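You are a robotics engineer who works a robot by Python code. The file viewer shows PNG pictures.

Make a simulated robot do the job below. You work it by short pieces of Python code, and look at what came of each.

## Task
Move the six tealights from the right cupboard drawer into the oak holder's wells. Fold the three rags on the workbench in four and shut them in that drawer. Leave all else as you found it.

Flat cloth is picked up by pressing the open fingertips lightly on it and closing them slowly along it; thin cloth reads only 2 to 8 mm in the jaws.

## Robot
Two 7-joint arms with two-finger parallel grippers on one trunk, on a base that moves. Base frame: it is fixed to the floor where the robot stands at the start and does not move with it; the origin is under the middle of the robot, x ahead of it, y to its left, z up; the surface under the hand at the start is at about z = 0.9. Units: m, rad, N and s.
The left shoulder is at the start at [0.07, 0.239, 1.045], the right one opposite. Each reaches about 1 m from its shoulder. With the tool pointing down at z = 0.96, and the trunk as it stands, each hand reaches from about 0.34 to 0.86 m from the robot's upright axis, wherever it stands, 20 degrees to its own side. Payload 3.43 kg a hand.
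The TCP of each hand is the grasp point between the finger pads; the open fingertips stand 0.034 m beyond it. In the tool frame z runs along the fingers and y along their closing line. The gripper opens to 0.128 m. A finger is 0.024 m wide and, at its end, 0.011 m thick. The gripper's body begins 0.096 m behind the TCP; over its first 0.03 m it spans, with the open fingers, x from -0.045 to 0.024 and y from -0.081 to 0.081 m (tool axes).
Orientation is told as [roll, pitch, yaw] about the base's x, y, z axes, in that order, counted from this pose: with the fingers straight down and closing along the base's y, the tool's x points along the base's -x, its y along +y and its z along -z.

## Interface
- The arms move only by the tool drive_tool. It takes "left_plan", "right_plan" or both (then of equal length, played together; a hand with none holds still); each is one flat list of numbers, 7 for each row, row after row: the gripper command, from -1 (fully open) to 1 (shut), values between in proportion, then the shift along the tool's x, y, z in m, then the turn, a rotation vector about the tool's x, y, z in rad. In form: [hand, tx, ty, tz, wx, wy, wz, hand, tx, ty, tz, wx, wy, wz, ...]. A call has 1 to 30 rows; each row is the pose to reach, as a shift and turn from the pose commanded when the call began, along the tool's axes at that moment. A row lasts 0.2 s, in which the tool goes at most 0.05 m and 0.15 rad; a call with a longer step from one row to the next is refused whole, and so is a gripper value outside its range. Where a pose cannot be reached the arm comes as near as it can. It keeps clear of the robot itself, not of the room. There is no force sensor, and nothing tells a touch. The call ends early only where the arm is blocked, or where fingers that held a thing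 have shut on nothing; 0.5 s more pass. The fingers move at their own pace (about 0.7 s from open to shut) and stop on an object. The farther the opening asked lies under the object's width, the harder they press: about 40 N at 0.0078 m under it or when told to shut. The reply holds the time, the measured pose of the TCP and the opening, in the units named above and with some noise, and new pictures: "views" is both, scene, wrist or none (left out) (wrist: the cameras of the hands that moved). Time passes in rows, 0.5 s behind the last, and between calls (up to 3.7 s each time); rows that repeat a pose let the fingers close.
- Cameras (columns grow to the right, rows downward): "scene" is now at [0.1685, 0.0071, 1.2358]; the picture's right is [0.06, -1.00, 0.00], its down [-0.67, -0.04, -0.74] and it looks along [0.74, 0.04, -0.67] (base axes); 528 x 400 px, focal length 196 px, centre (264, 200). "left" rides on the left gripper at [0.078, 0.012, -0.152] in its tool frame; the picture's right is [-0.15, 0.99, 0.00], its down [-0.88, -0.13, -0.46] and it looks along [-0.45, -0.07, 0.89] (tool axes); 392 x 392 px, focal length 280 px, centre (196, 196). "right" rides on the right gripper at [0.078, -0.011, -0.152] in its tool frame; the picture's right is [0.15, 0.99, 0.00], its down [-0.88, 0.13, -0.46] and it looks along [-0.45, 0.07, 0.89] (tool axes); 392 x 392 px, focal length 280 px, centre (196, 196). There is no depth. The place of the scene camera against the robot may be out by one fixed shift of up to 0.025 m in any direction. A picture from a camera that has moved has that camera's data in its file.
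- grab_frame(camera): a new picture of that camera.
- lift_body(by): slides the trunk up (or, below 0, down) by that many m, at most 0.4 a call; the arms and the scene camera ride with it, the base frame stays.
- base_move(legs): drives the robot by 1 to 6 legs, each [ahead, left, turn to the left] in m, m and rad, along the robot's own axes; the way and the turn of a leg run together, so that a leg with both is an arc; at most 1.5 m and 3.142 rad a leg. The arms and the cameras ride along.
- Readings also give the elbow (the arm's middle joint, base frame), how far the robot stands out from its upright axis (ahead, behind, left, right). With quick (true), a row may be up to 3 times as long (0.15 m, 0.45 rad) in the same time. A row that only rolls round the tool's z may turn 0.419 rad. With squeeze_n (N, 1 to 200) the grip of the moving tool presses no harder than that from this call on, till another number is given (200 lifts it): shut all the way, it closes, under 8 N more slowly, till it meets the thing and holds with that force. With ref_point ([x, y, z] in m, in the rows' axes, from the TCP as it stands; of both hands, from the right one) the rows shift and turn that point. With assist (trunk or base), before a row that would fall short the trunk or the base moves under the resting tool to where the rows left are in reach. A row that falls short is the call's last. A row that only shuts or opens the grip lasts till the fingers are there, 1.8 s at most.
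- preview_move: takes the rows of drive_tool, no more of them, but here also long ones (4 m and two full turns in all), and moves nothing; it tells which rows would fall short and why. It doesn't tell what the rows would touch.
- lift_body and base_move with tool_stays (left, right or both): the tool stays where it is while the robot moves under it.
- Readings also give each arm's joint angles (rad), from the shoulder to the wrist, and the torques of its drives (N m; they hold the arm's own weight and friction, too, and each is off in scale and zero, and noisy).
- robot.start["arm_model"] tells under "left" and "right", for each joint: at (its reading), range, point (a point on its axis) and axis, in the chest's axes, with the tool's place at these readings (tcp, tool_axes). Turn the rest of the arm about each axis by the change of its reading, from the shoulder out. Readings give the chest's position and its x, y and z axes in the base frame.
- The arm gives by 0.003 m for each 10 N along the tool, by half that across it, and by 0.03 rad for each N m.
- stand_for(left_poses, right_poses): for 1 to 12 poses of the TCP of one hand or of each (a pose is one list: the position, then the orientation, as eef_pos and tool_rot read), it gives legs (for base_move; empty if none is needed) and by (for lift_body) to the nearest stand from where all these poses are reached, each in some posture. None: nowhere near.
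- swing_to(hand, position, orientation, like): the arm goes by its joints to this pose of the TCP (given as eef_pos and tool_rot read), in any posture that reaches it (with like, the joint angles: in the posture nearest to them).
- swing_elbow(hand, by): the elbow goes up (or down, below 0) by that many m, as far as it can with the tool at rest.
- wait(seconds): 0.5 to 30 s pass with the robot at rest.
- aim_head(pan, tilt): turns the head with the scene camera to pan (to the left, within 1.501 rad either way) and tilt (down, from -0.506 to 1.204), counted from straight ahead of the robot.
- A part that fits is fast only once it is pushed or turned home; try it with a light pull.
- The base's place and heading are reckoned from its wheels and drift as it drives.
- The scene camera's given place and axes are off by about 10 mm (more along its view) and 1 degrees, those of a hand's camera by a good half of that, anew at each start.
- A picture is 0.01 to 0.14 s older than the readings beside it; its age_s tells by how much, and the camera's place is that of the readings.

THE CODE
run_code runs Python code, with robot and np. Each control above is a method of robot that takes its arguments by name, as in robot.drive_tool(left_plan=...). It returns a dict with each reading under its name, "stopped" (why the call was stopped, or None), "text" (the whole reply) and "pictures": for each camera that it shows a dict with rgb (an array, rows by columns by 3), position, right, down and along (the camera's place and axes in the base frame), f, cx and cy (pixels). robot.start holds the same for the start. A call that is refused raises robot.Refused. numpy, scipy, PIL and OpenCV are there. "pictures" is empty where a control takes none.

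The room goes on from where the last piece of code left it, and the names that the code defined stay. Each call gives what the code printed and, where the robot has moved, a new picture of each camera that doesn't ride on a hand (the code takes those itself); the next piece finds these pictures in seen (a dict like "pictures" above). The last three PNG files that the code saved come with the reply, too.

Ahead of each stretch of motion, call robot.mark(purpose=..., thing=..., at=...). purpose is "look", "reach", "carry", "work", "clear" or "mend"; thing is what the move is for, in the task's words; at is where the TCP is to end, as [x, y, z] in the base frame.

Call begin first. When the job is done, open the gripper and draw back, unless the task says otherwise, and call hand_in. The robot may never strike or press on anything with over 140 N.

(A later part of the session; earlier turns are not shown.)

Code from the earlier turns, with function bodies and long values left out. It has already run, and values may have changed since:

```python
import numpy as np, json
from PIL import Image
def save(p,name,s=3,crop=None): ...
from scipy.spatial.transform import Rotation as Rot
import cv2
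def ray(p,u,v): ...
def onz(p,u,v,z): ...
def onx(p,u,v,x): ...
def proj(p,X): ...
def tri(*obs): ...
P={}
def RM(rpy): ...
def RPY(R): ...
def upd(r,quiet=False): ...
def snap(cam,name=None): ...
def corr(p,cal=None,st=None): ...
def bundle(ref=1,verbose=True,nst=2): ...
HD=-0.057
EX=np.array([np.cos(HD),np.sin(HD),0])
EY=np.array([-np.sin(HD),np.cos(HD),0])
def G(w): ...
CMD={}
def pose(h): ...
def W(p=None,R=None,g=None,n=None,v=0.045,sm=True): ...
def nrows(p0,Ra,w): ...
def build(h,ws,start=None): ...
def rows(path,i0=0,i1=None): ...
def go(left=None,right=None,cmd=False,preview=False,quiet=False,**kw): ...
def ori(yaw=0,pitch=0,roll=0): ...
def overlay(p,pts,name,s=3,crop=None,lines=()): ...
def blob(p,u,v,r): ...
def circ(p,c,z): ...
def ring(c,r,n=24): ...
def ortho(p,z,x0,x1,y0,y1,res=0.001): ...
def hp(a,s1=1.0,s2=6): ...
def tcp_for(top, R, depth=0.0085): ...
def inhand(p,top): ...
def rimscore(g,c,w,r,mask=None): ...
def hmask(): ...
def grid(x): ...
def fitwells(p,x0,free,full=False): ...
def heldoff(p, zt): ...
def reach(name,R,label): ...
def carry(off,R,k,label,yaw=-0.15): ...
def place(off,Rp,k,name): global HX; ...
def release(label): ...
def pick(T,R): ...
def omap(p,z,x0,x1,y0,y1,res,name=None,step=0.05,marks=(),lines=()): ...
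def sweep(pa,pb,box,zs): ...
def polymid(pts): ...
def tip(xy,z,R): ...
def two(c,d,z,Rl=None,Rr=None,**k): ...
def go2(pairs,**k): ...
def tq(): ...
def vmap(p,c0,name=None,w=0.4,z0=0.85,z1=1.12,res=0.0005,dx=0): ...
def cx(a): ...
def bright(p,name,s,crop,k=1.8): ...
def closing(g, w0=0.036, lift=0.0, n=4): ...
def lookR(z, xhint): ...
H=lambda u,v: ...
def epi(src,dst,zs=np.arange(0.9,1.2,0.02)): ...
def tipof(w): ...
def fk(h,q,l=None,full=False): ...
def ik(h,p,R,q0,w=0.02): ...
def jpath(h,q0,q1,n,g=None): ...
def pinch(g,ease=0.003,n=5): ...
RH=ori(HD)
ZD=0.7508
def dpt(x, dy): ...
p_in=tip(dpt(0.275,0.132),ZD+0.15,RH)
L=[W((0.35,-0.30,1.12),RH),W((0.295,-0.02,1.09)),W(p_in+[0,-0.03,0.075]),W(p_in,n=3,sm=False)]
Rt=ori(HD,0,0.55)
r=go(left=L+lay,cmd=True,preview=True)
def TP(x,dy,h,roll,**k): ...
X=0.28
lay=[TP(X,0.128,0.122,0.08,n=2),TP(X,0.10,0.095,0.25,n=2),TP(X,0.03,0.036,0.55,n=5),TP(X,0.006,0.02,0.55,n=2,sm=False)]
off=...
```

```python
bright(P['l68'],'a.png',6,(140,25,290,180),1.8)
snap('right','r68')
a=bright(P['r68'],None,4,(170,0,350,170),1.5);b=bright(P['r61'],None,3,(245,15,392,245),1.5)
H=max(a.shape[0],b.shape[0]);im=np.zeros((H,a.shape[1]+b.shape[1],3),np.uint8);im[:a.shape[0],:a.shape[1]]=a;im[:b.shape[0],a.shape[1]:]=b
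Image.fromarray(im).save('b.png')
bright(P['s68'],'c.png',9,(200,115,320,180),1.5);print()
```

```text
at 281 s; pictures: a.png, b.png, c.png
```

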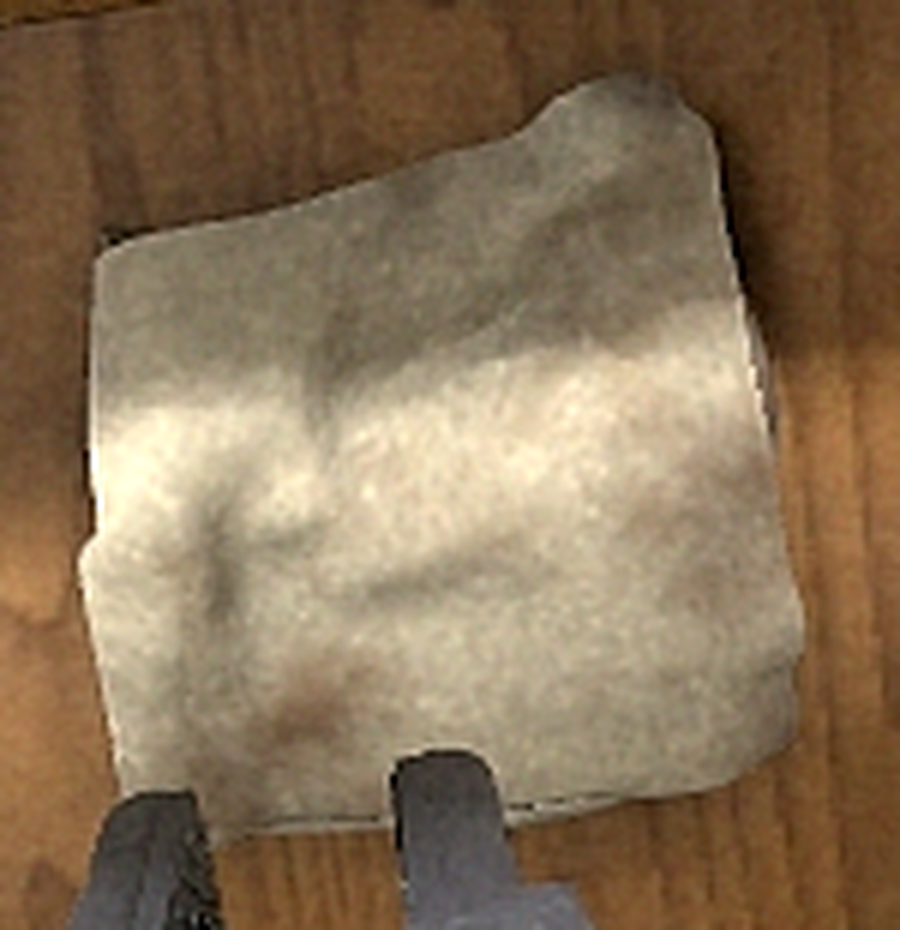

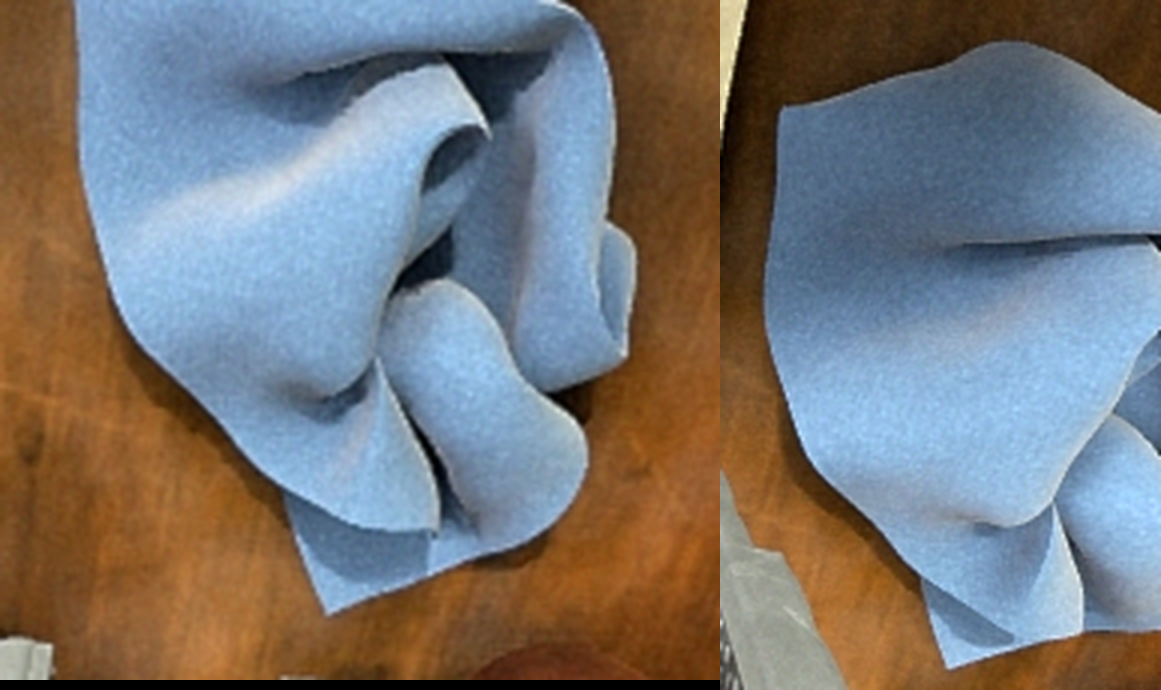

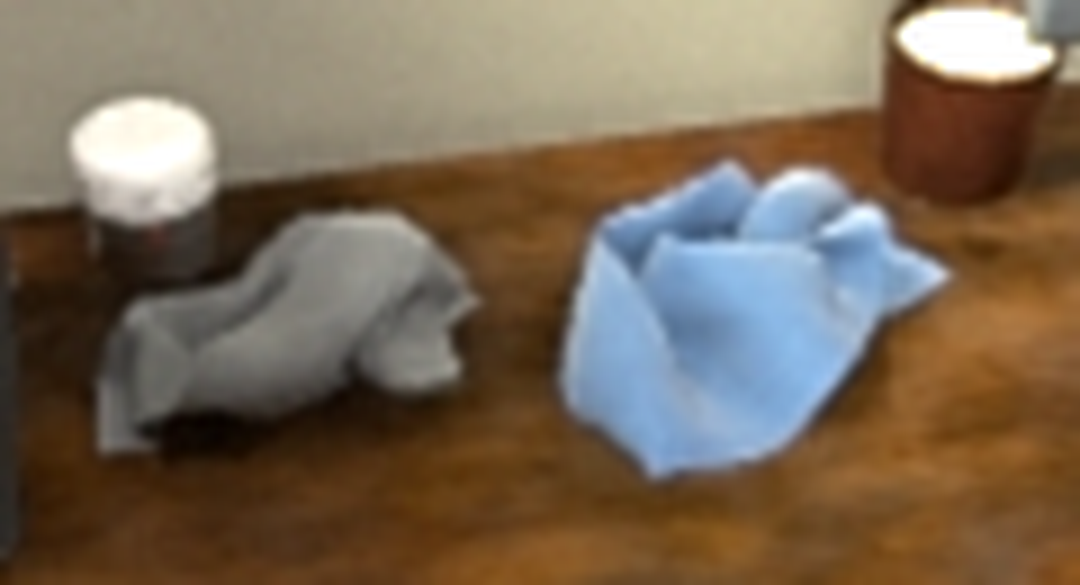

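```python
def views_of(X,margin=25):
    out=[]
    for k,p in P.items():
        try: c=corr(p)
        except Exception as e: continue
        d=np.array(X)-c['position']
        if d@c['along']<=0.05: continue
        u,v=proj(c,X);h,w=np.asarray(p['rgb']).shape[:2]
        if margin<u<w-margin and margin<v<(h-margin if p['cam']=='scene' else 250):
            n_=np.linalg.norm(d);out.append((round(p['f']/(d@c['along'])),k,(d/n_).round(2).tolist(),(int(u),int(v))))
    return sorted(out,reverse=True)
for o in views_of([0.63,-0.79,0.91])[:40]:print(o)
```

```text
(1277, 'r34', [0.54, -0.44, -0.72], (360, 229))
(1008, 'r61', [0.46, -0.42, -0.78], (330, 215))
(827, 'r63', [0.21, -0.2, -0.96], (254, 126))
(827, 'r62', [0.21, -0.2, -0.96], (254, 126))
(824, 'r68', [0.21, -0.21, -0.96], (253, 128))
(756, 'r38', [0.41, 0.11, -0.91], (237, 179))
(756, 'r37', [0.4, 0.11, -0.91], (237, 179))
(756, 'r35', [0.4, 0.11, -0.91], (237, 179))
(623, 'r52', [0.48, -0.23, -0.85], (340, 155))
(567, 'r21', [0.57, -0.18, -0.8], (135, 231))
(423, 'l49', [0.44, -0.4, -0.8], (189, 198))
(423, 'l48', [0.44, -0.4, -0.8], (189, 198))
(423, 'l47', [0.44, -0.4, -0.8], (189, 199))
(423, 'l46', [0.44, -0.4, -0.8], (189, 198))
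(423, 'l45', [0.44, -0.4, -0.8], (189, 198))
(423, 'l44', [0.44, -0.4, -0.8], (189, 199))
(423, 'l43', [0.44, -0.4, -0.8], (189, 198))
(350, 's22', [0.79, -0.29, -0.53], (28, 191))
(279, 's23', [0.67, -0.32, -0.67], (243, 341))
(259, 's21', [0.71, -0.41, -0.57], (333, 142))
(251, 's65', [0.72, -0.38, -0.58], (297, 145))
(251, 's64', [0.72, -0.38, -0.58], (297, 145))
(251, 's42', [0.72, -0.38, -0.58], (297, 145))
(250, 's68', [0.72, -0.39, -0.57], (298, 145))
(250, 's66', [0.72, -0.39, -0.57], (298, 145))
(250, 's63', [0.72, -0.38, -0.58], (297, 145))
(250, 's61', [0.72, -0.39, -0.58], (298, 145))
(250, 's60', [0.72, -0.38, -0.58], (297, 145))
(250, 's58', [0.72, -0.38, -0.58], (298, 145))
(250, 's56', [0.72, -0.38, -0.58], (297, 145))
(250, 's54', [0.72, -0.38, -0.58], (297, 145))
(250, 's53', [0.72, -0.38, -0.58], (297, 145))
(250, 's52', [0.72, -0.38, -0.58], (297, 145))
(250, 's51', [0.72, -0.38, -0.58], (297, 145))
(250, 's49', [0.72, -0.38, -0.58], (297, 145))
(250, 's48', [0.72, -0.38, -0.58], (297, 145))
(250, 's47', [0.72, -0.38, -0.58], (297, 145))
(250, 's46', [0.72, -0.38, -0.58], (297, 145))
(250, 's45', [0.72, -0.38, -0.58], (297, 145))
(250, 's44', [0.72, -0.38, -0.58], (297, 145))
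at 281 s; pictures: none, as the robot has not moved
```

```python
def sheet(names,X,half,name,size=560,k=1.4,cols=2):
    tiles=[]
    for n_ in names:
        p=P[n_];c=corr(p);u,v=proj(c,X);sc=p['f']/((np.array(X)-c['position'])@c['along']);hw=int(half*sc)
        im=Image.fromarray(np.clip(np.asarray(p['rgb']).astype(np.float32)*k,0,255).astype(np.uint8))
        box=(int(u)-hw,int(v)-hw,int(u)+hw,int(v)+hw);t=np.array(im.crop(box).resize((size,size),Image.LANCZOS))
        cv2.putText(t,f'{n_} {box[0]},{box[1]} x{size/(2*hw):.2f}',(5,20),0,0.6,(255,255,0),1);tiles.append(t)
    while len(tiles)%cols:tiles.append(np.zeros_like(tiles[0]))
    Image.fromarray(np.vstack([np.hstack(tiles[i:i+cols]) for i in range(0,len(tiles),cols)])).save(name)
sheet(['r34','r38','r52','r21'],[0.635,-0.735,0.915],0.12,'a.png')
```

```text
at 281 s; pictures: a.png
```

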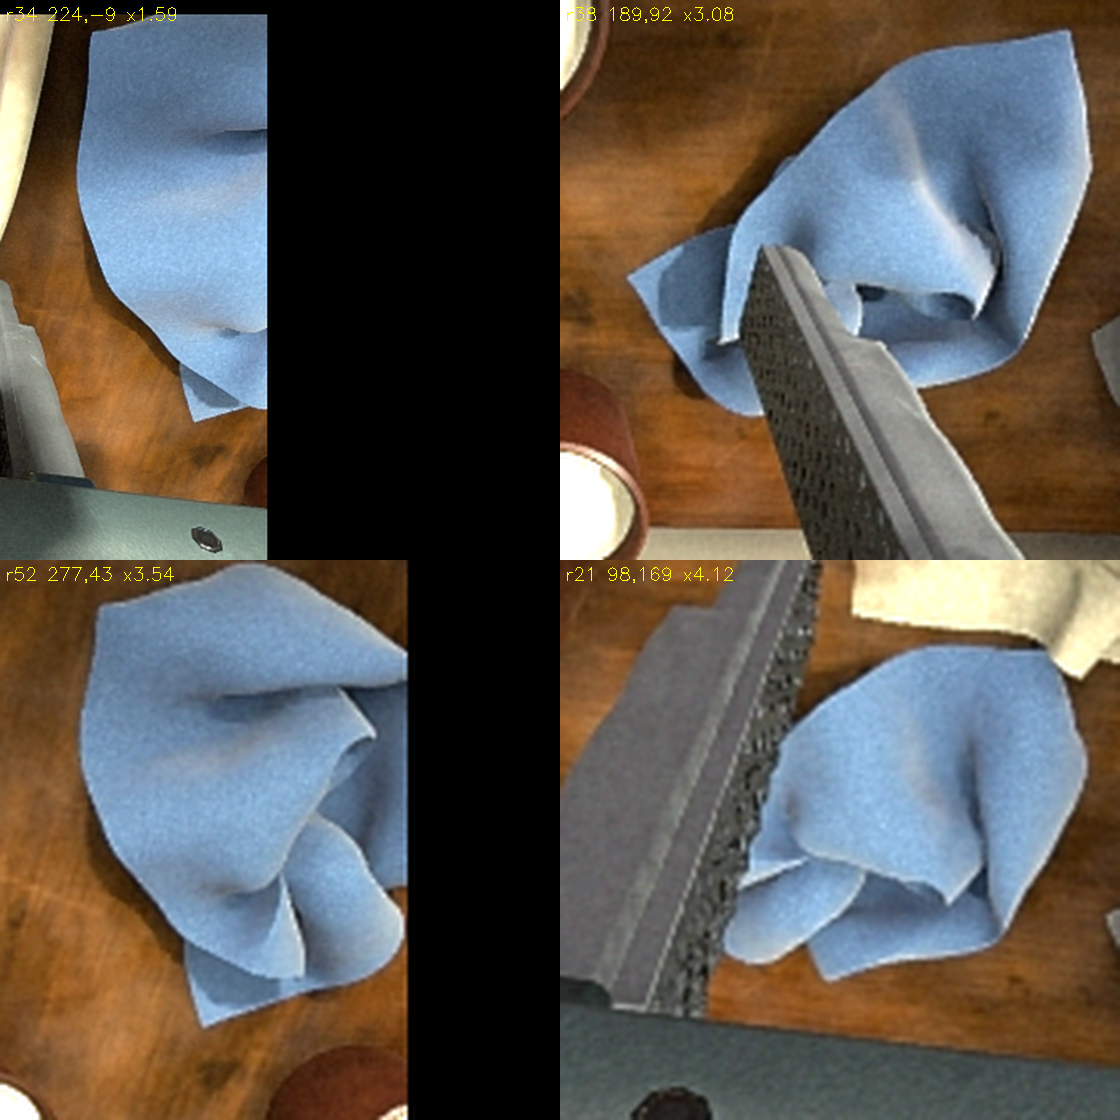

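```python
C_={k:corr(P[k]) for k in('r34','r38','r52','r21','r61','r68','s68')}
K1=tri((C_['r38'],354.6,102.4),(C_['r52'],305.2,56),(C_['r61'],265,50.5));print('K1',K1)
K2=tri((C_['r38'],241.6,203),(C_['r52'],362.6,160.8),(C_['r68'],279.3,132.7),(C_['r61'],366,225.3));print('K2',K2)
K3=tri((C_['r38'],211,182),(C_['r52'],334.3,174.9),(C_['r68'],252.5,153.5),(C_['r61'],245+227/3,15+668/3));print('K3',K3)
K5=tri((C_['r38'],189+(976-560)/3.08,92+317/3.08),(C_['r52'],277+374/3.54,43+(737-560)/3.54),(C_['r68'],170+488/4,133/4));print('K5',K5)
K4=tri((C_['r21'],98+(828-560)/4.12,169+(980-560)/4.12),(C_['r68'],170+626/4,357/4),(C_['s68'],200+730/9,115+160/9));print('K4',K4)
pts=[(780,107,.902),(770,220,.902),(766,300,.903),(785,400,.906),(815,465,.91),(880,530,.915),(925,580,.92),(1000,622,.93),(1050,635,.935),(1083,631,K2[0][2])]
e=np.array([onz(C_['r61'],245+(u-720)/3,15+v/3,z) for u,v,z in pts]);print(e.round(3),np.linalg.norm(np.diff(e,axis=0),axis=1).sum())
ims=[]
for k,crop in(('r38',(189,92,371,274)),('r68',(170,0,352,182))):
    overlay(P[k],list(e)+[K3[0],K4[0],K5[0]],'t.png',3.5,crop);ims.append(np.array(Image.open('t.png')))
Image.fromarray(np.hstack(ims)).save('a.png')
```

```text
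K1 (array([ 0.5385, -0.6534,  0.9032]), [0.001, 0.0008, 0.0011])
K2 (array([ 0.6552, -0.788 ,  0.929 ]), [0.0011, 0.0014, 0.0008, 0.0008])
K3 (array([ 0.6366, -0.8259,  0.8976]), [0.0007, 0.001, 0.0006, 0.0008])
K5 (array([ 0.6409, -0.6899,  0.943 ]), [0.0012, 0.0008, 0.0015])
K4 (array([ 0.6911, -0.7366,  0.939 ]), [0.0013, 0.0004, 0.001])
[[ 0.538 -0.653  0.902]
 [ 0.541 -0.68   0.902]
 [ 0.544 -0.702  0.903]
 [ 0.554 -0.73   0.906]
 [ 0.566 -0.748  0.91 ]
 [ 0.59  -0.765  0.915]
 [ 0.606 -0.779  0.92 ]
 [ 0.628 -0.786  0.93 ]
 [ 0.641 -0.786  0.935]
 [ 0.655 -0.787  0.929]] 0.20699455502759664
at 281 s; pictures: t.png, a.png
```

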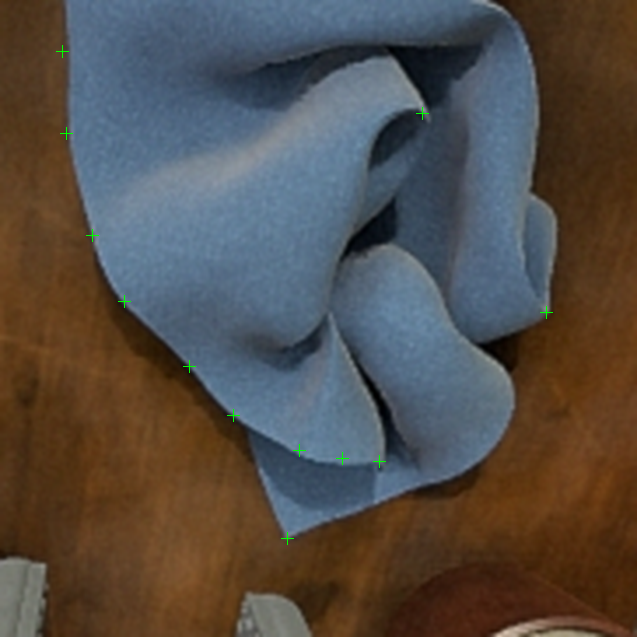

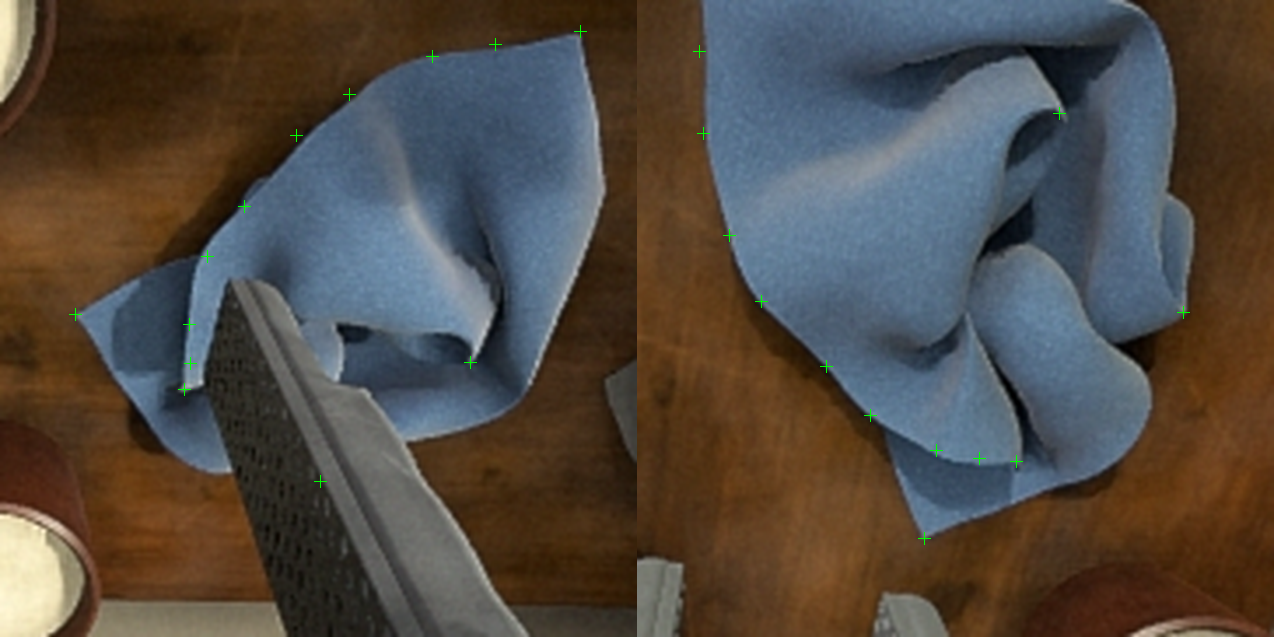

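```python
k1=K1[0].copy();k3=K3[0].copy()
c=C_['r68']
e1=onz(c,170+285/4,490/4,0.90)-onz(c,252.5,153.5,0.90);e2=onz(c,170+470/4,556/4,0.903)-onz(c,252.5,153.5,0.90)
e1[2]=e2[2]=0;print(e1,e2);e1/=np.linalg.norm(e1);e2/=np.linalg.norm(e2);b3=(e1+e2)/np.linalg.norm(e1+e2);print(b3,np.degrees(np.arccos(e1@e2)),onz(c,252.5,153.5,0.90))
yaw3=np.arctan2(b3[1],b3[0])-np.pi   # tool x (camera side) along the bisector
R3=ori(yaw3);print(yaw3,R3[:,0])
g3=tip((k3+b3*0.0185)[:2],0.8985,R3)
R1=ori(-np.pi/2+0.09);g1=tip((0.5635,-0.668),0.8985,R1)
print(g1,g3)
L=[W((0.30,0.03,1.05),ori(-0.25),g=G(0.034)),W((0.43,-0.38,1.07),ori(-1.0)),W(g1+[-0.02,0.05,0.085],R1),W(g1+[0,0,0.045],R1,n=2,sm=False)]
pl=build('left',L,CMD['left']);N=len(pl[0])-1
Rr=[W(n=N-7),W(g3+[-0.005,0,0.12],R3,g=G(0.025),n=4),W(g3+[0,0,0.06],R3,n=3,sm=False)]
r=go(left=L+[W(g1,n=2)],right=Rr+[W(g3,n=2)],cmd=True,preview=True)
```

```text
[-0.0211  0.0382  0.    ] [0.0396 0.0239 0.    ]
[0.2586 0.966  0.    ] 87.90445221514581 [ 0.6365 -0.8249  0.9   ]
-1.832360643688916 [0.2586 0.966  0.    ]
[ 0.5635 -0.668   0.9325] [ 0.6414 -0.808   0.9325]
rows 23 every row is in reach
at 281 s; pictures: scene
```

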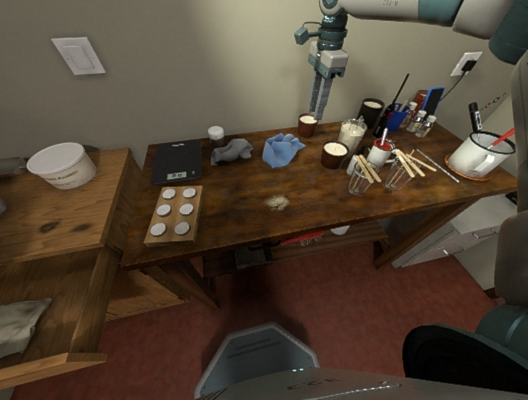

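```python
Rr=[W(n=N-10),W(g3+[-0.005,-0.012,0.11],R3,g=G(0.025),n=5)]
robot.mark(purpose='reach',thing='blue rag, near corner',at=g1.round(4).tolist())
go(left=L,right=Rr,cmd=True,views='none')
snap('left','l70');snap('right','r70')
def pads(g,R,w,z=0.90):
    out=[]
    for s in(1,-1):
        c=np.array([g[0],g[1],z])+R[:,1]*s*(w/2+0.0055)
        out.append([c+R[:,0]*a*0.012+R[:,1]*b*0.0055 for a,b in((1,1),(1,-1),(-1,-1),(-1,1),(1,1))])
    return out
overlay(P['l70'],[k1],'l.png',2,lines=pads(g1,R1,0.034));overlay(P['r70'],[k3,K2[0]],'r.png',2.5,lines=pads(g3,R3,0.025))
```

```text
t 286.6 stopped None | base [-0.1139, -0.4305, -0.054] chest z 1.2196
  left [0.5629, -0.6688, 0.9768] [0.002, 0.003, -1.477] gap 0.0346 q [1.593, -0.368, -1.663, 0.564, 1.662, -1.534, -0.49] elb [0.344, -0.404, 1.226]
  right [0.6366, -0.8202, 1.0425] [-0.003, -0.002, -1.831] gap 0.0246 q [1.838, 0.538, -2.002, 0.974, -1.22, 1.466, -0.998] elb [0.302, -0.891, 1.308]
at 287 s; pictures: scene, l.png, r.png
```

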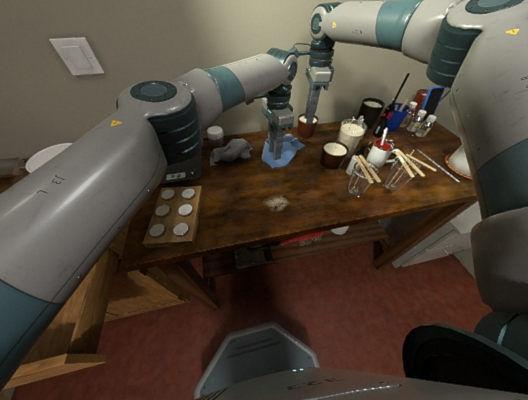

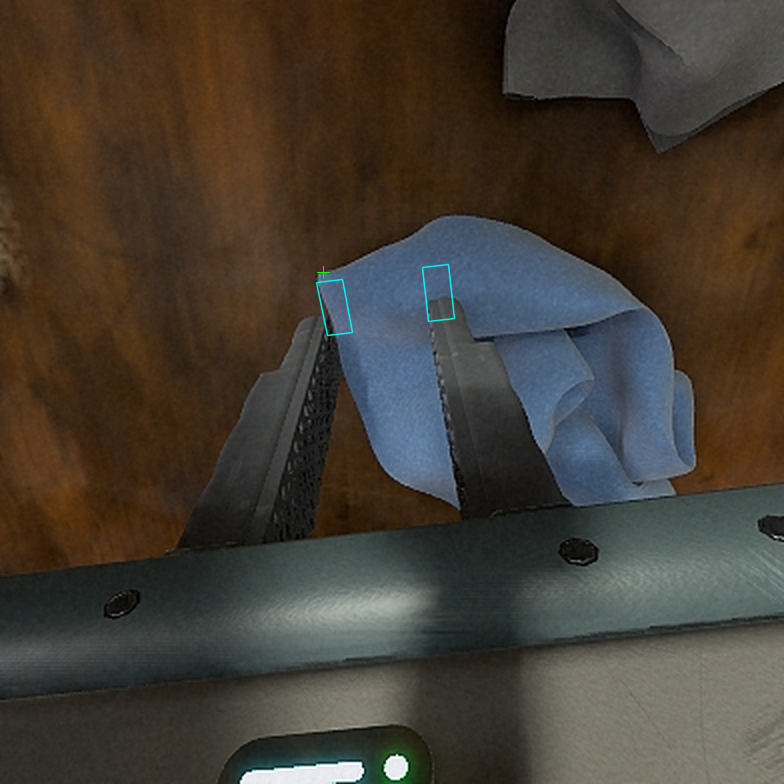

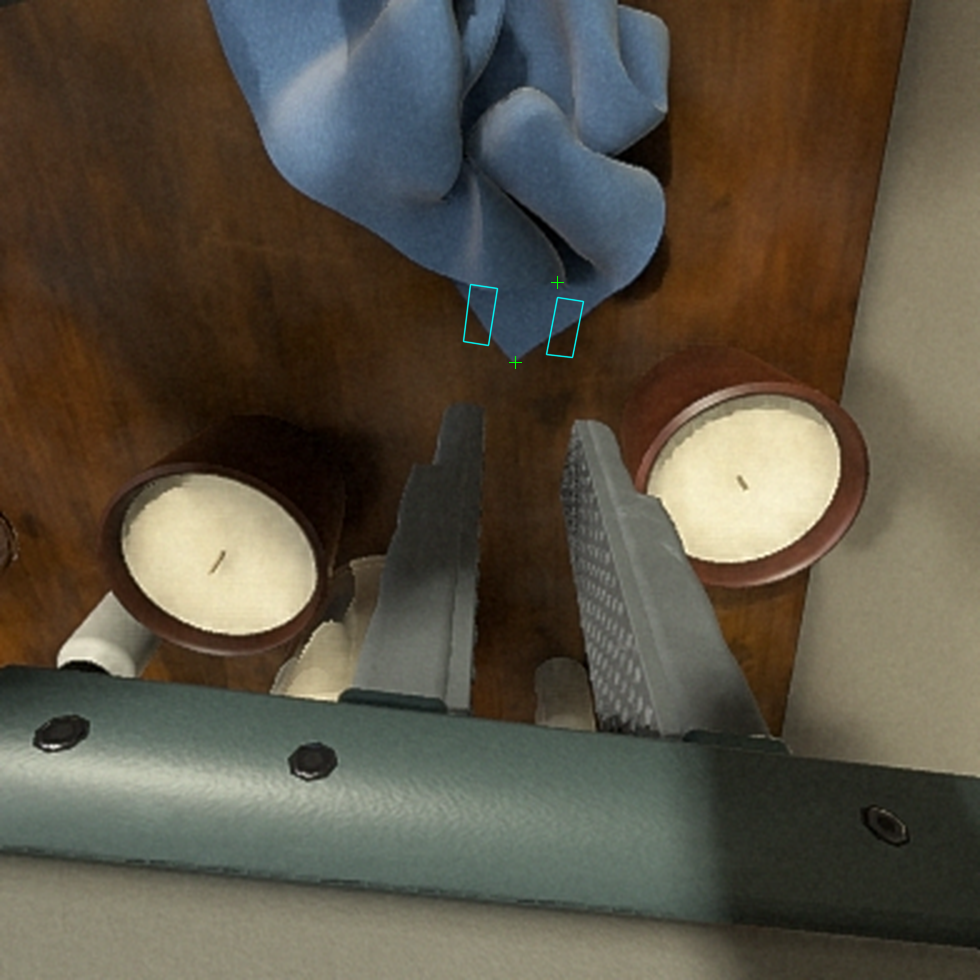

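```python
go(left=[W(g1+[0,0,0.008],n=2),W(g1,n=1,sm=False)]+pinch(g1,0.002,4),cmd=True,views='none')
robot.mark(purpose='work',thing='blue rag, draw it open',at=(g1+[-0.035,0.04,0.03]).round(4).tolist())
go(left=[W(g1+[-0.005,0.005,0.015],n=1),W(g1+[-0.035,0.04,0.03],n=3)],cmd=True,views='none')
snap('left','l71');snap('right','r71')
save(P['l71'],'l.png',2);overlay(P['r71'],[k3,K2[0]],'r.png',2.5,lines=pads(g3,R3,0.025))
```

```text
t 293.7 stopped None | base [-0.1139, -0.4306, -0.054] chest z 1.2196
  left [0.5623, -0.6683, 0.9362] [0.003, 0.005, -1.48] gap 0.0038 q [1.529, -0.377, -1.672, 0.546, 1.616, -1.492, -0.501] elb [0.342, -0.407, 1.2]
  right [0.6361, -0.8202, 1.0425] [-0.003, -0.002, -1.831] gap 0.0246 q [1.836, 0.538, -2.002, 0.972, -1.22, 1.466, -1.0] elb [0.302, -0.89, 1.307]
t 295.8 stopped None | base [-0.1139, -0.4305, -0.054] chest z 1.221
  left [0.5282, -0.6278, 0.9622] [0.002, 0.007, -1.48] gap 0.0022 q [1.604, -0.162, -1.698, 1.016, 1.66, -1.478, -0.251] elb [0.378, -0.322, 1.231]
  right [0.6365, -0.8203, 1.0423] [-0.003, -0.004, -1.831] gap 0.0246 q [1.834, 0.539, -2.002, 0.976, -1.222, 1.463, -0.998] elb [0.302, -0.891, 1.308]
at 296 s; pictures: scene, l.png, r.png
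```

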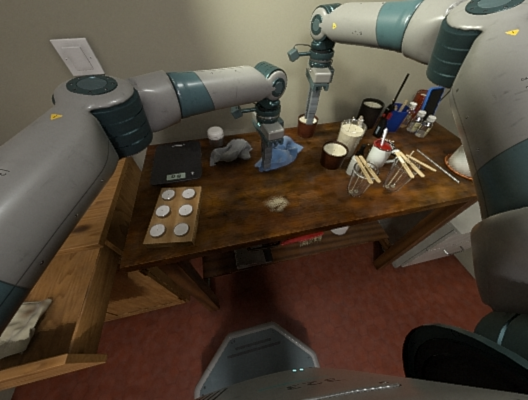

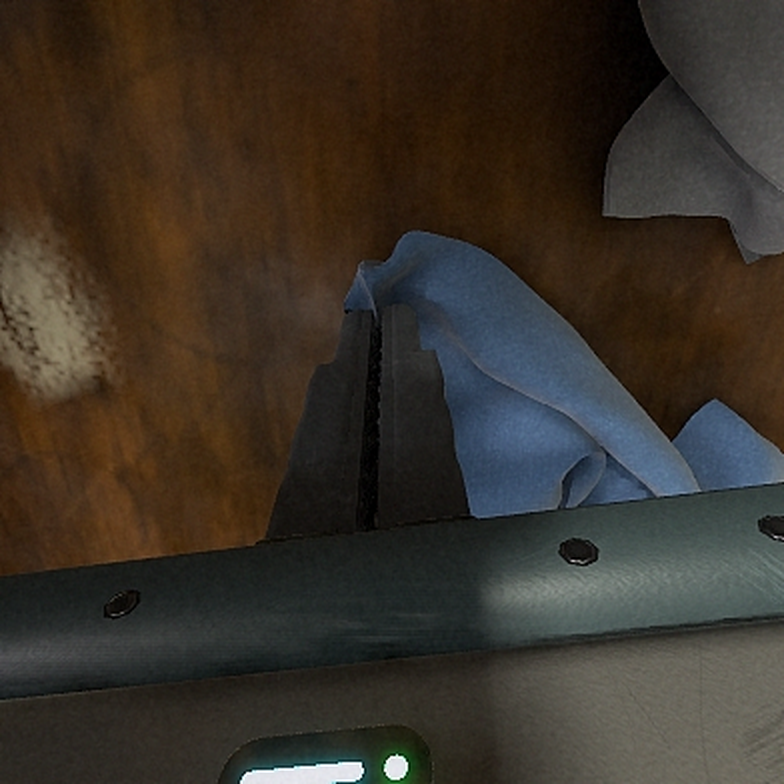

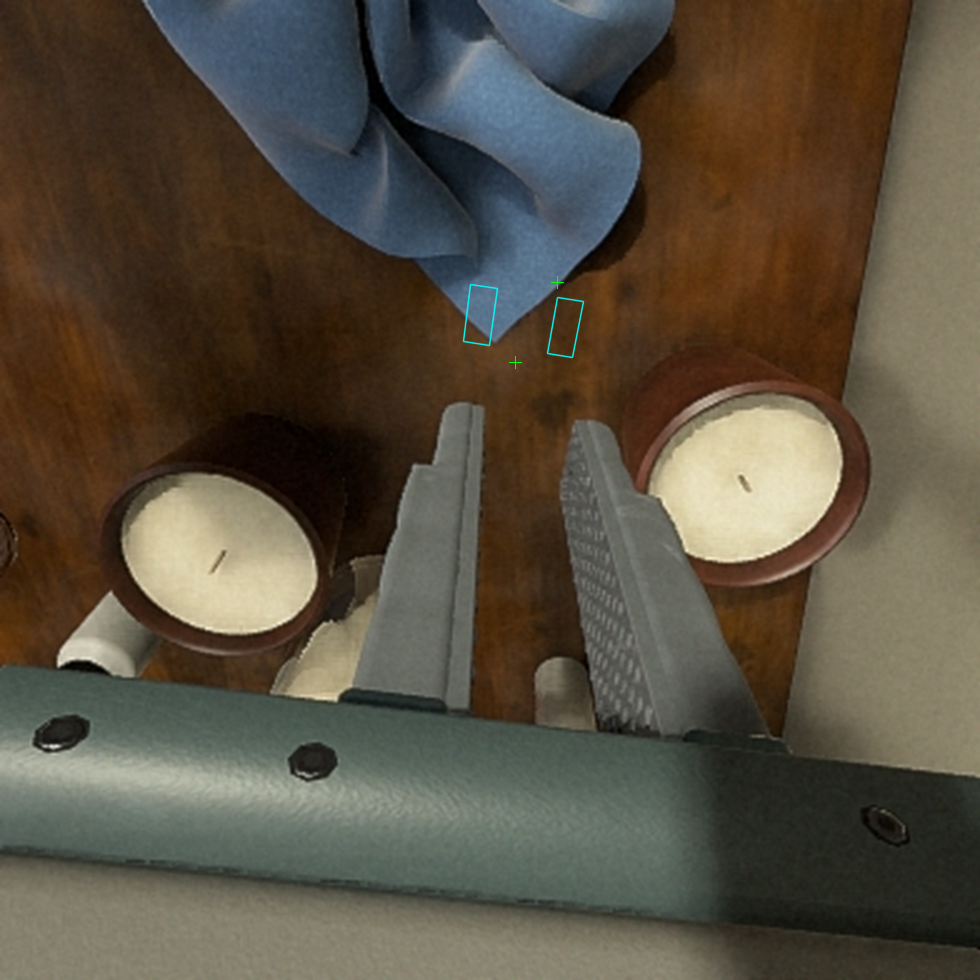

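```python
robot.mark(purpose='work',thing='blue rag, draw it open',at=[0.435,-0.60,0.965])
go(left=[W((0.435,-0.60,0.965),n=5)],right=[W(n=1),W((0.575,-0.805,1.05),ori(-1.7),n=4)],cmd=True,views='none')
snap('left','l72');snap('right','r72');snap('scene','s72')
save(P['l72'],'l.png',2);save(P['r72'],'r.png',2.5);bright(P['s72'],'s.png',8,(220,115,330,205),1.4);print()
```

```text
t 297.8 stopped None | base [-0.1138, -0.4305, -0.054] chest z 1.219
  left [0.4341, -0.5999, 0.9648] [0.004, 0.007, -1.48] gap 0.0022 q [1.641, -0.028, -1.707, 1.484, 1.646, -1.447, 0.077] elb [0.391, -0.266, 1.245]
  right [0.5739, -0.805, 1.0503] [-0.002, -0.002, -1.7] gap 0.0246 q [1.915, 0.679, -2.0, 1.33, -1.265, 1.438, -0.925] elb [0.262, -0.94, 1.325]
at 298 s; pictures: scene, l.png, r.png, s.png
```

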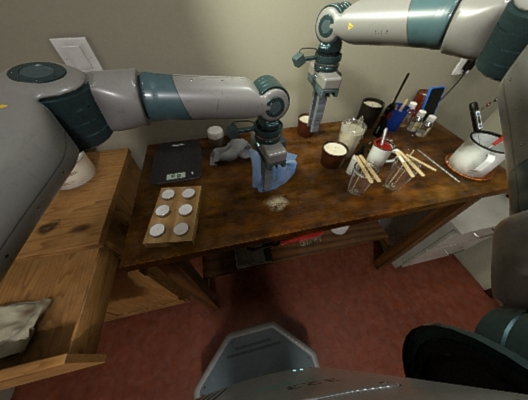

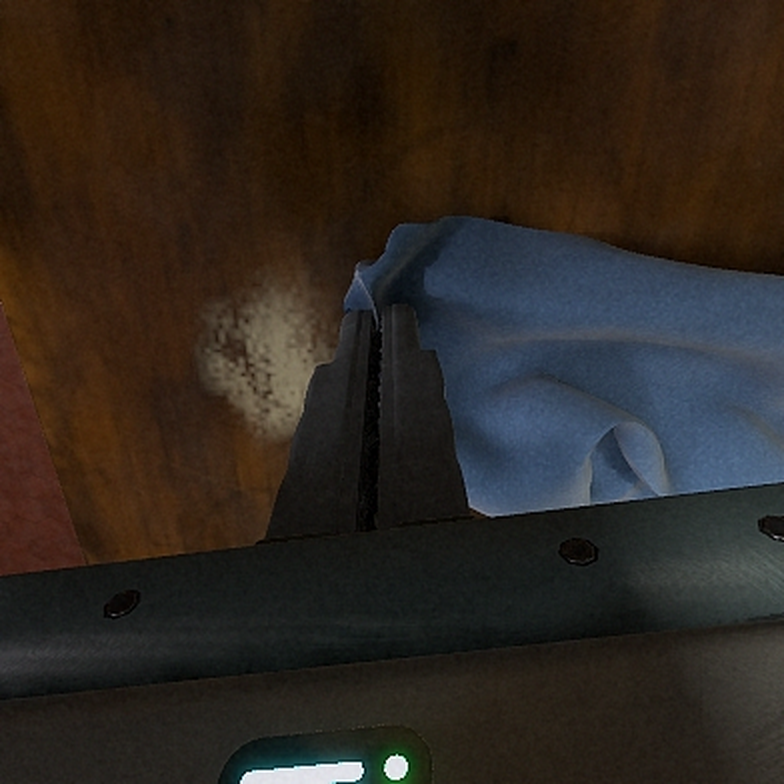

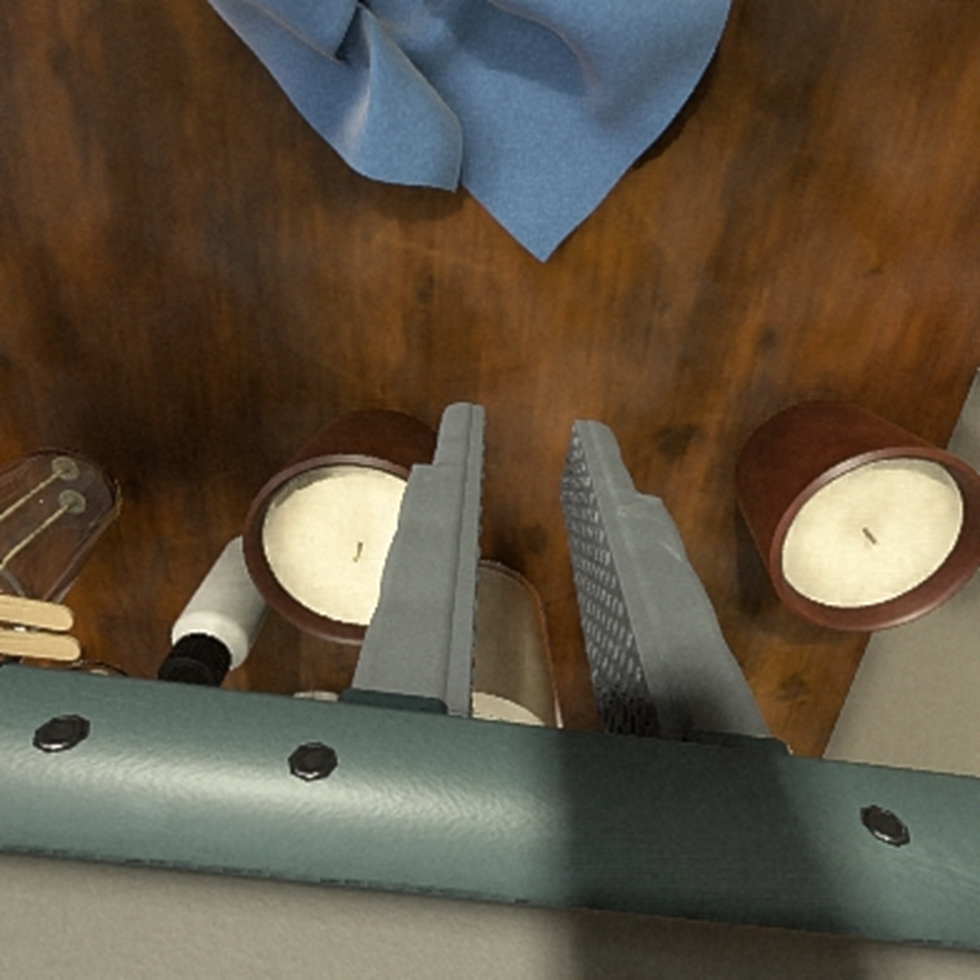

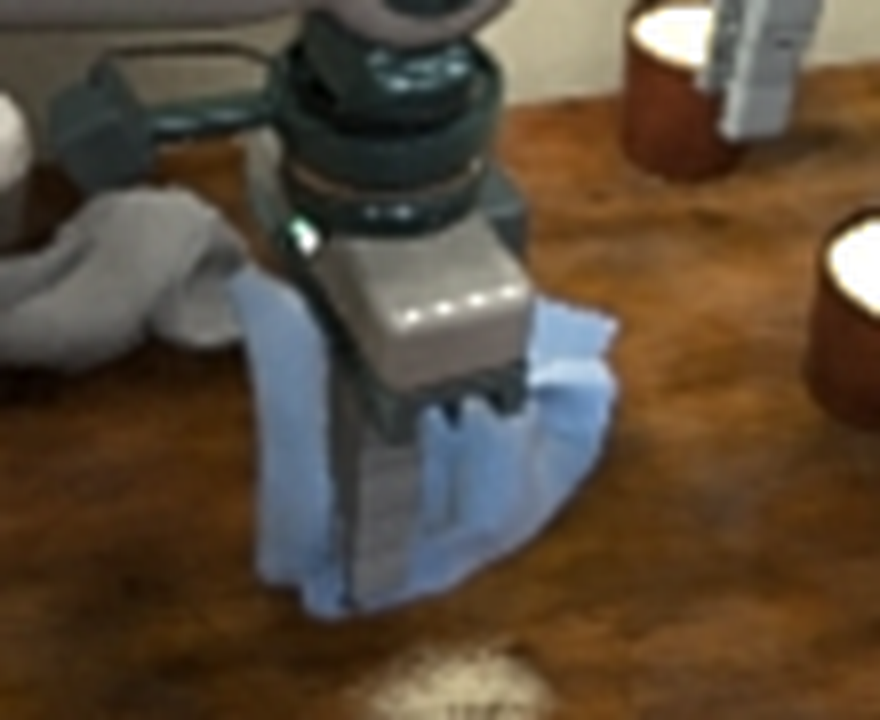

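```python
c=corr(P['r72'])
for n_,u,v,z in(('K2',457,190,0.912),('e1',410,185,0.915),('e2',355,172,0.918),('e3',300,112,0.91),('e4',210,2,0.905),('K3',543,262,0.90),('K3e',462,186,0.90),('side',460,125,0.92),('apex',362,20,0.925)):
    print(n_,onz(c,u/2.5,v/2.5,z).round(4))
omap(P['r72'],0.908,0.46,0.68,-0.82,-0.64,0.00025,'m.png',step=0.02)
omap(P['l72'],0.905,0.38,0.72,-0.76,-0.52,0.0004,'m2.png');print()
```

```text
K2 [ 0.5504 -0.742   0.912 ]
e1 [ 0.5329 -0.7403  0.915 ]
e2 [ 0.5131 -0.736   0.918 ]
e3 [ 0.4928 -0.7167  0.91  ]
e4 [ 0.4636 -0.683   0.905 ]
K3 [ 0.5851 -0.7697  0.9   ]
K3e [ 0.5517 -0.7413  0.9   ]
side [ 0.552  -0.7201  0.92  ]
apex [ 0.52   -0.6899  0.925 ]
at 298 s; pictures: m.png, m2.png
```

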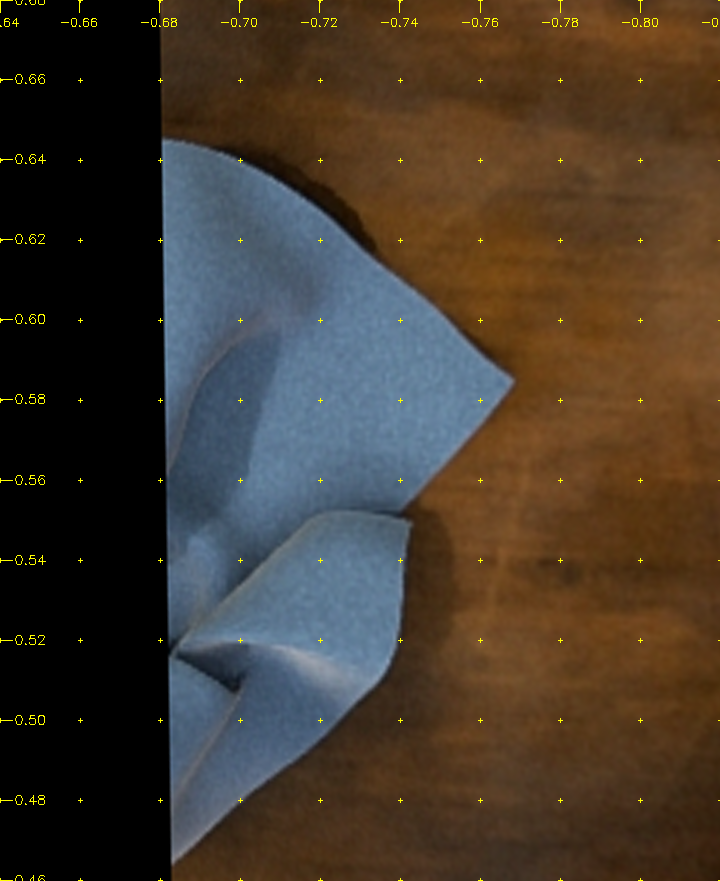

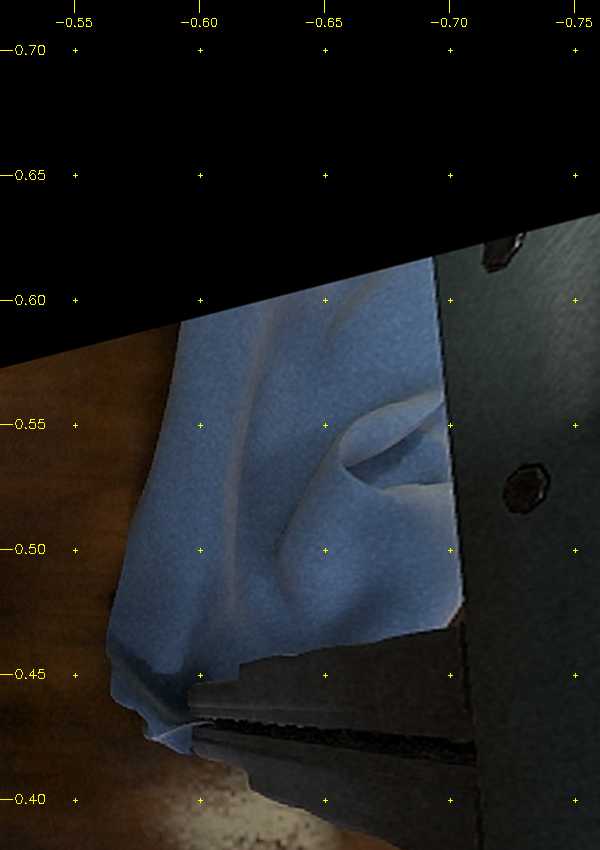

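```python
def fin(xy,z,R,w,s): # TCP so that the fingertip on side s (tool +y/-y) is at xy,z
    return np.array([xy[0],xy[1],z])-R[:,2]*0.034-R[:,1]*s*(w/2+0.0055)
w=0.027
Ra=ori(-0.12,0,0.25);Rb=ori(-0.22,0,0.25)
Fa=np.array([0.529,-0.7325]);Fb=Fa+[-0.03,-0.021]
pa=fin(Fa,0.8998,Ra,w,-1);pb=fin(Fb,0.8998,Rb,w,-1)
Rl=Rot.from_euler('x',-0.25).as_matrix()@R1
tl=CMD['left'][0]+R1[:,2]*0.034
Rr=[W(pa+[0.005,-0.02,0.075],Ra,g=G(w)),W(pa+[0,0,0.035],n=2),W(pa+[0,0,0.006],n=2),W(pa,n=1,sm=False),W(pb,Rb,n=4,sm=False)]
L=[W(tip(tl[:2],tl[2],Rl),Rl,n=5)]
r=go(left=L,right=Rr,cmd=True,preview=True)
if 'every row' in r['text']:
    robot.mark(purpose='reach',thing='blue rag, second corner',at=pb.round(4).tolist())
    go(left=L,right=Rr,cmd=True,views='none')
    snap('right','r73');snap('left','l73');snap('scene','s73')
    Rc=ori(-0.22);g2b=fin(Fb,0.8985,Rc,w,-1)
    overlay(P['r73'],[],'r.png',2.5,lines=pads(g2b,Rc,w));save(P['l73'],'l.png',2);bright(P['s73'],'s.png',8,(220,115,330,205),1.4);print()
```

```text
rows 21 every row is in reach
t 303.5 stopped None | base [-0.1139, -0.4305, -0.054] chest z 1.2193
  left [0.4349, -0.5917, 0.9628] [-0.023, -0.248, -1.478] gap 0.0022 q [1.571, 0.136, -1.641, 1.649, 1.56, -1.251, 0.089] elb [0.397, -0.196, 1.217]
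  right [0.5008, -0.7431, 0.9402] [0.251, -0.005, -0.216] gap 0.0266 q [1.679, 0.874, -1.862, 1.702, -1.382, 1.147, -2.217] elb [0.22, -1.001, 1.243]
at 304 s; pictures: scene, r.png, l.png, s.png
```

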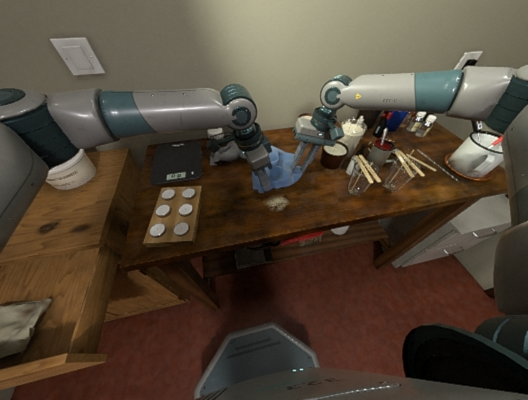

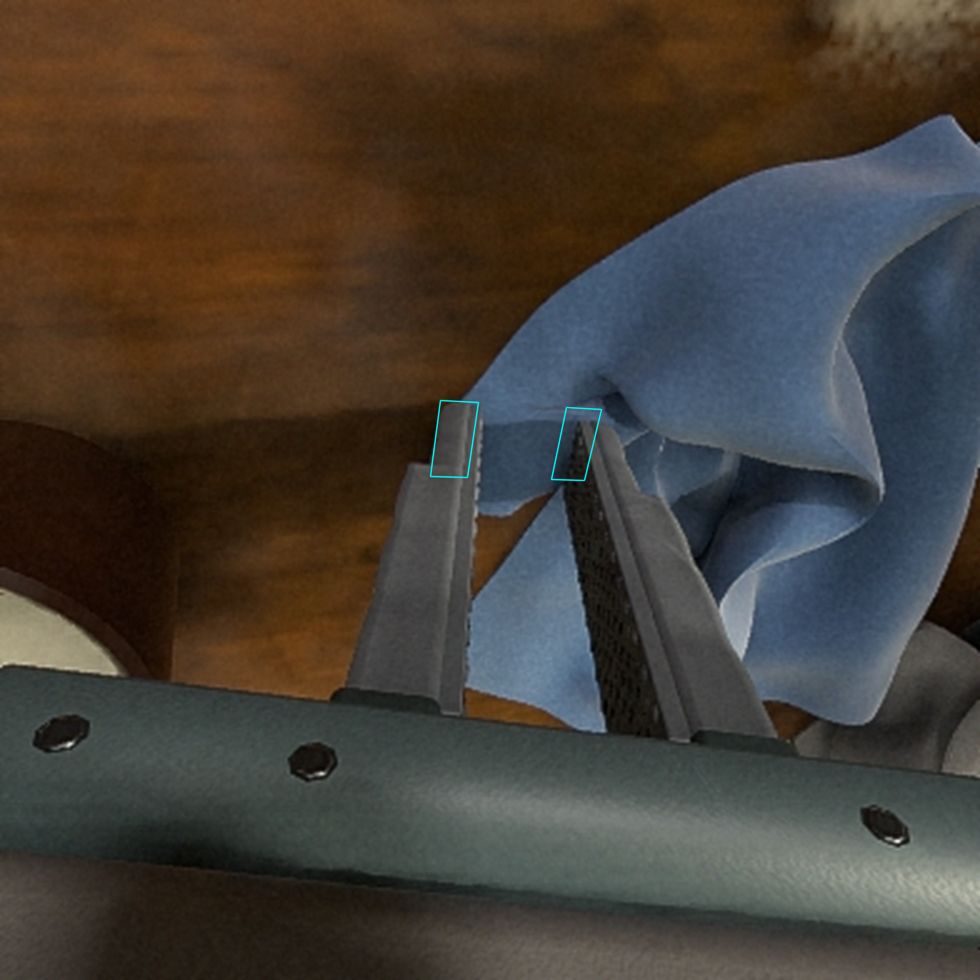

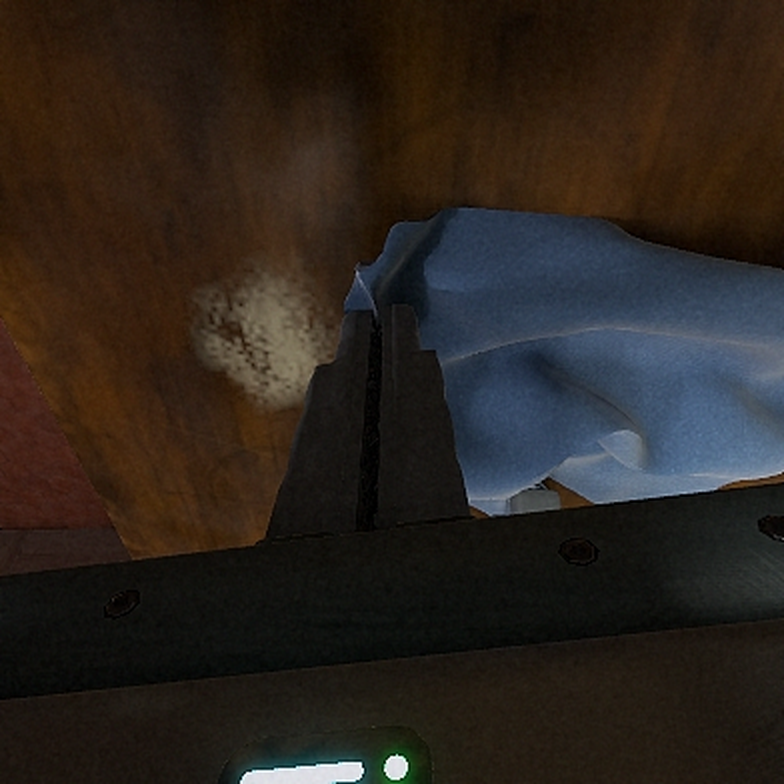

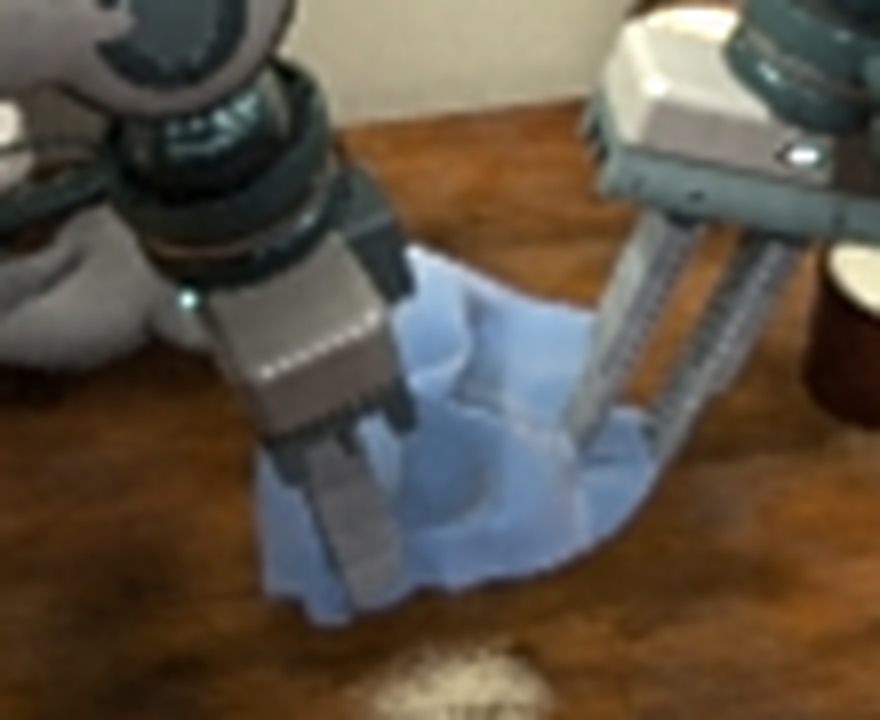

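```python
Rc=ori(-0.28);Fc=Fb+[-0.005,-0.004];g2b=fin(Fc,0.8985,Rc,w,-1)
robot.mark(purpose='reach',thing='blue rag, second corner',at=g2b.round(4).tolist())
go(right=[W(g2b,Rc,n=2,sm=False)]+pinch(g2b,0.002,3),cmd=True,views='none')
robot.mark(purpose='work',thing='blue rag, lift by two corners',at=(g2b+[-0.02,0,0.035]).round(4).tolist())
go(right=[W(g2b+[-0.002,0,0.012],n=1),W(g2b+[-0.02,-0.005,0.035],ori(-0.55),n=2)],cmd=True,views='none')
snap('right','r74');snap('left','l74');snap('scene','s74')
save(P['r74'],'r.png',2.5);bright(P['s74'],'s.png',8,(220,115,330,205),1.4);print()
```

```text
t 306.0 stopped None | base [-0.1139, -0.4306, -0.054] chest z 1.2197
  left [0.435, -0.5919, 0.9626] [-0.023, -0.248, -1.478] gap 0.0022 q [1.571, 0.136, -1.641, 1.649, 1.56, -1.251, 0.091] elb [0.397, -0.196, 1.218]
  right [0.4986, -0.739, 0.9364] [0.0, 0.0, -0.279] gap 0.0019 q [1.751, 0.742, -1.965, 1.698, -1.475, 1.283, -2.002] elb [0.258, -0.961, 1.268]
t 307.3 stopped None | base [-0.1139, -0.4305, -0.054] chest z 1.2197
  left [0.4352, -0.5918, 0.9626] [-0.023, -0.248, -1.478] gap 0.0022 q [1.571, 0.136, -1.641, 1.649, 1.56, -1.251, 0.091] elb [0.397, -0.196, 1.218]
  right [0.4782, -0.7444, 0.9677] [-0.007, 0.0, -0.545] gap 0.0016 q [1.808, 0.785, -1.957, 1.778, -1.454, 1.333, -1.707] elb [0.242, -0.975, 1.284]
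at 307 s; pictures: scene, r.png, s.png
```

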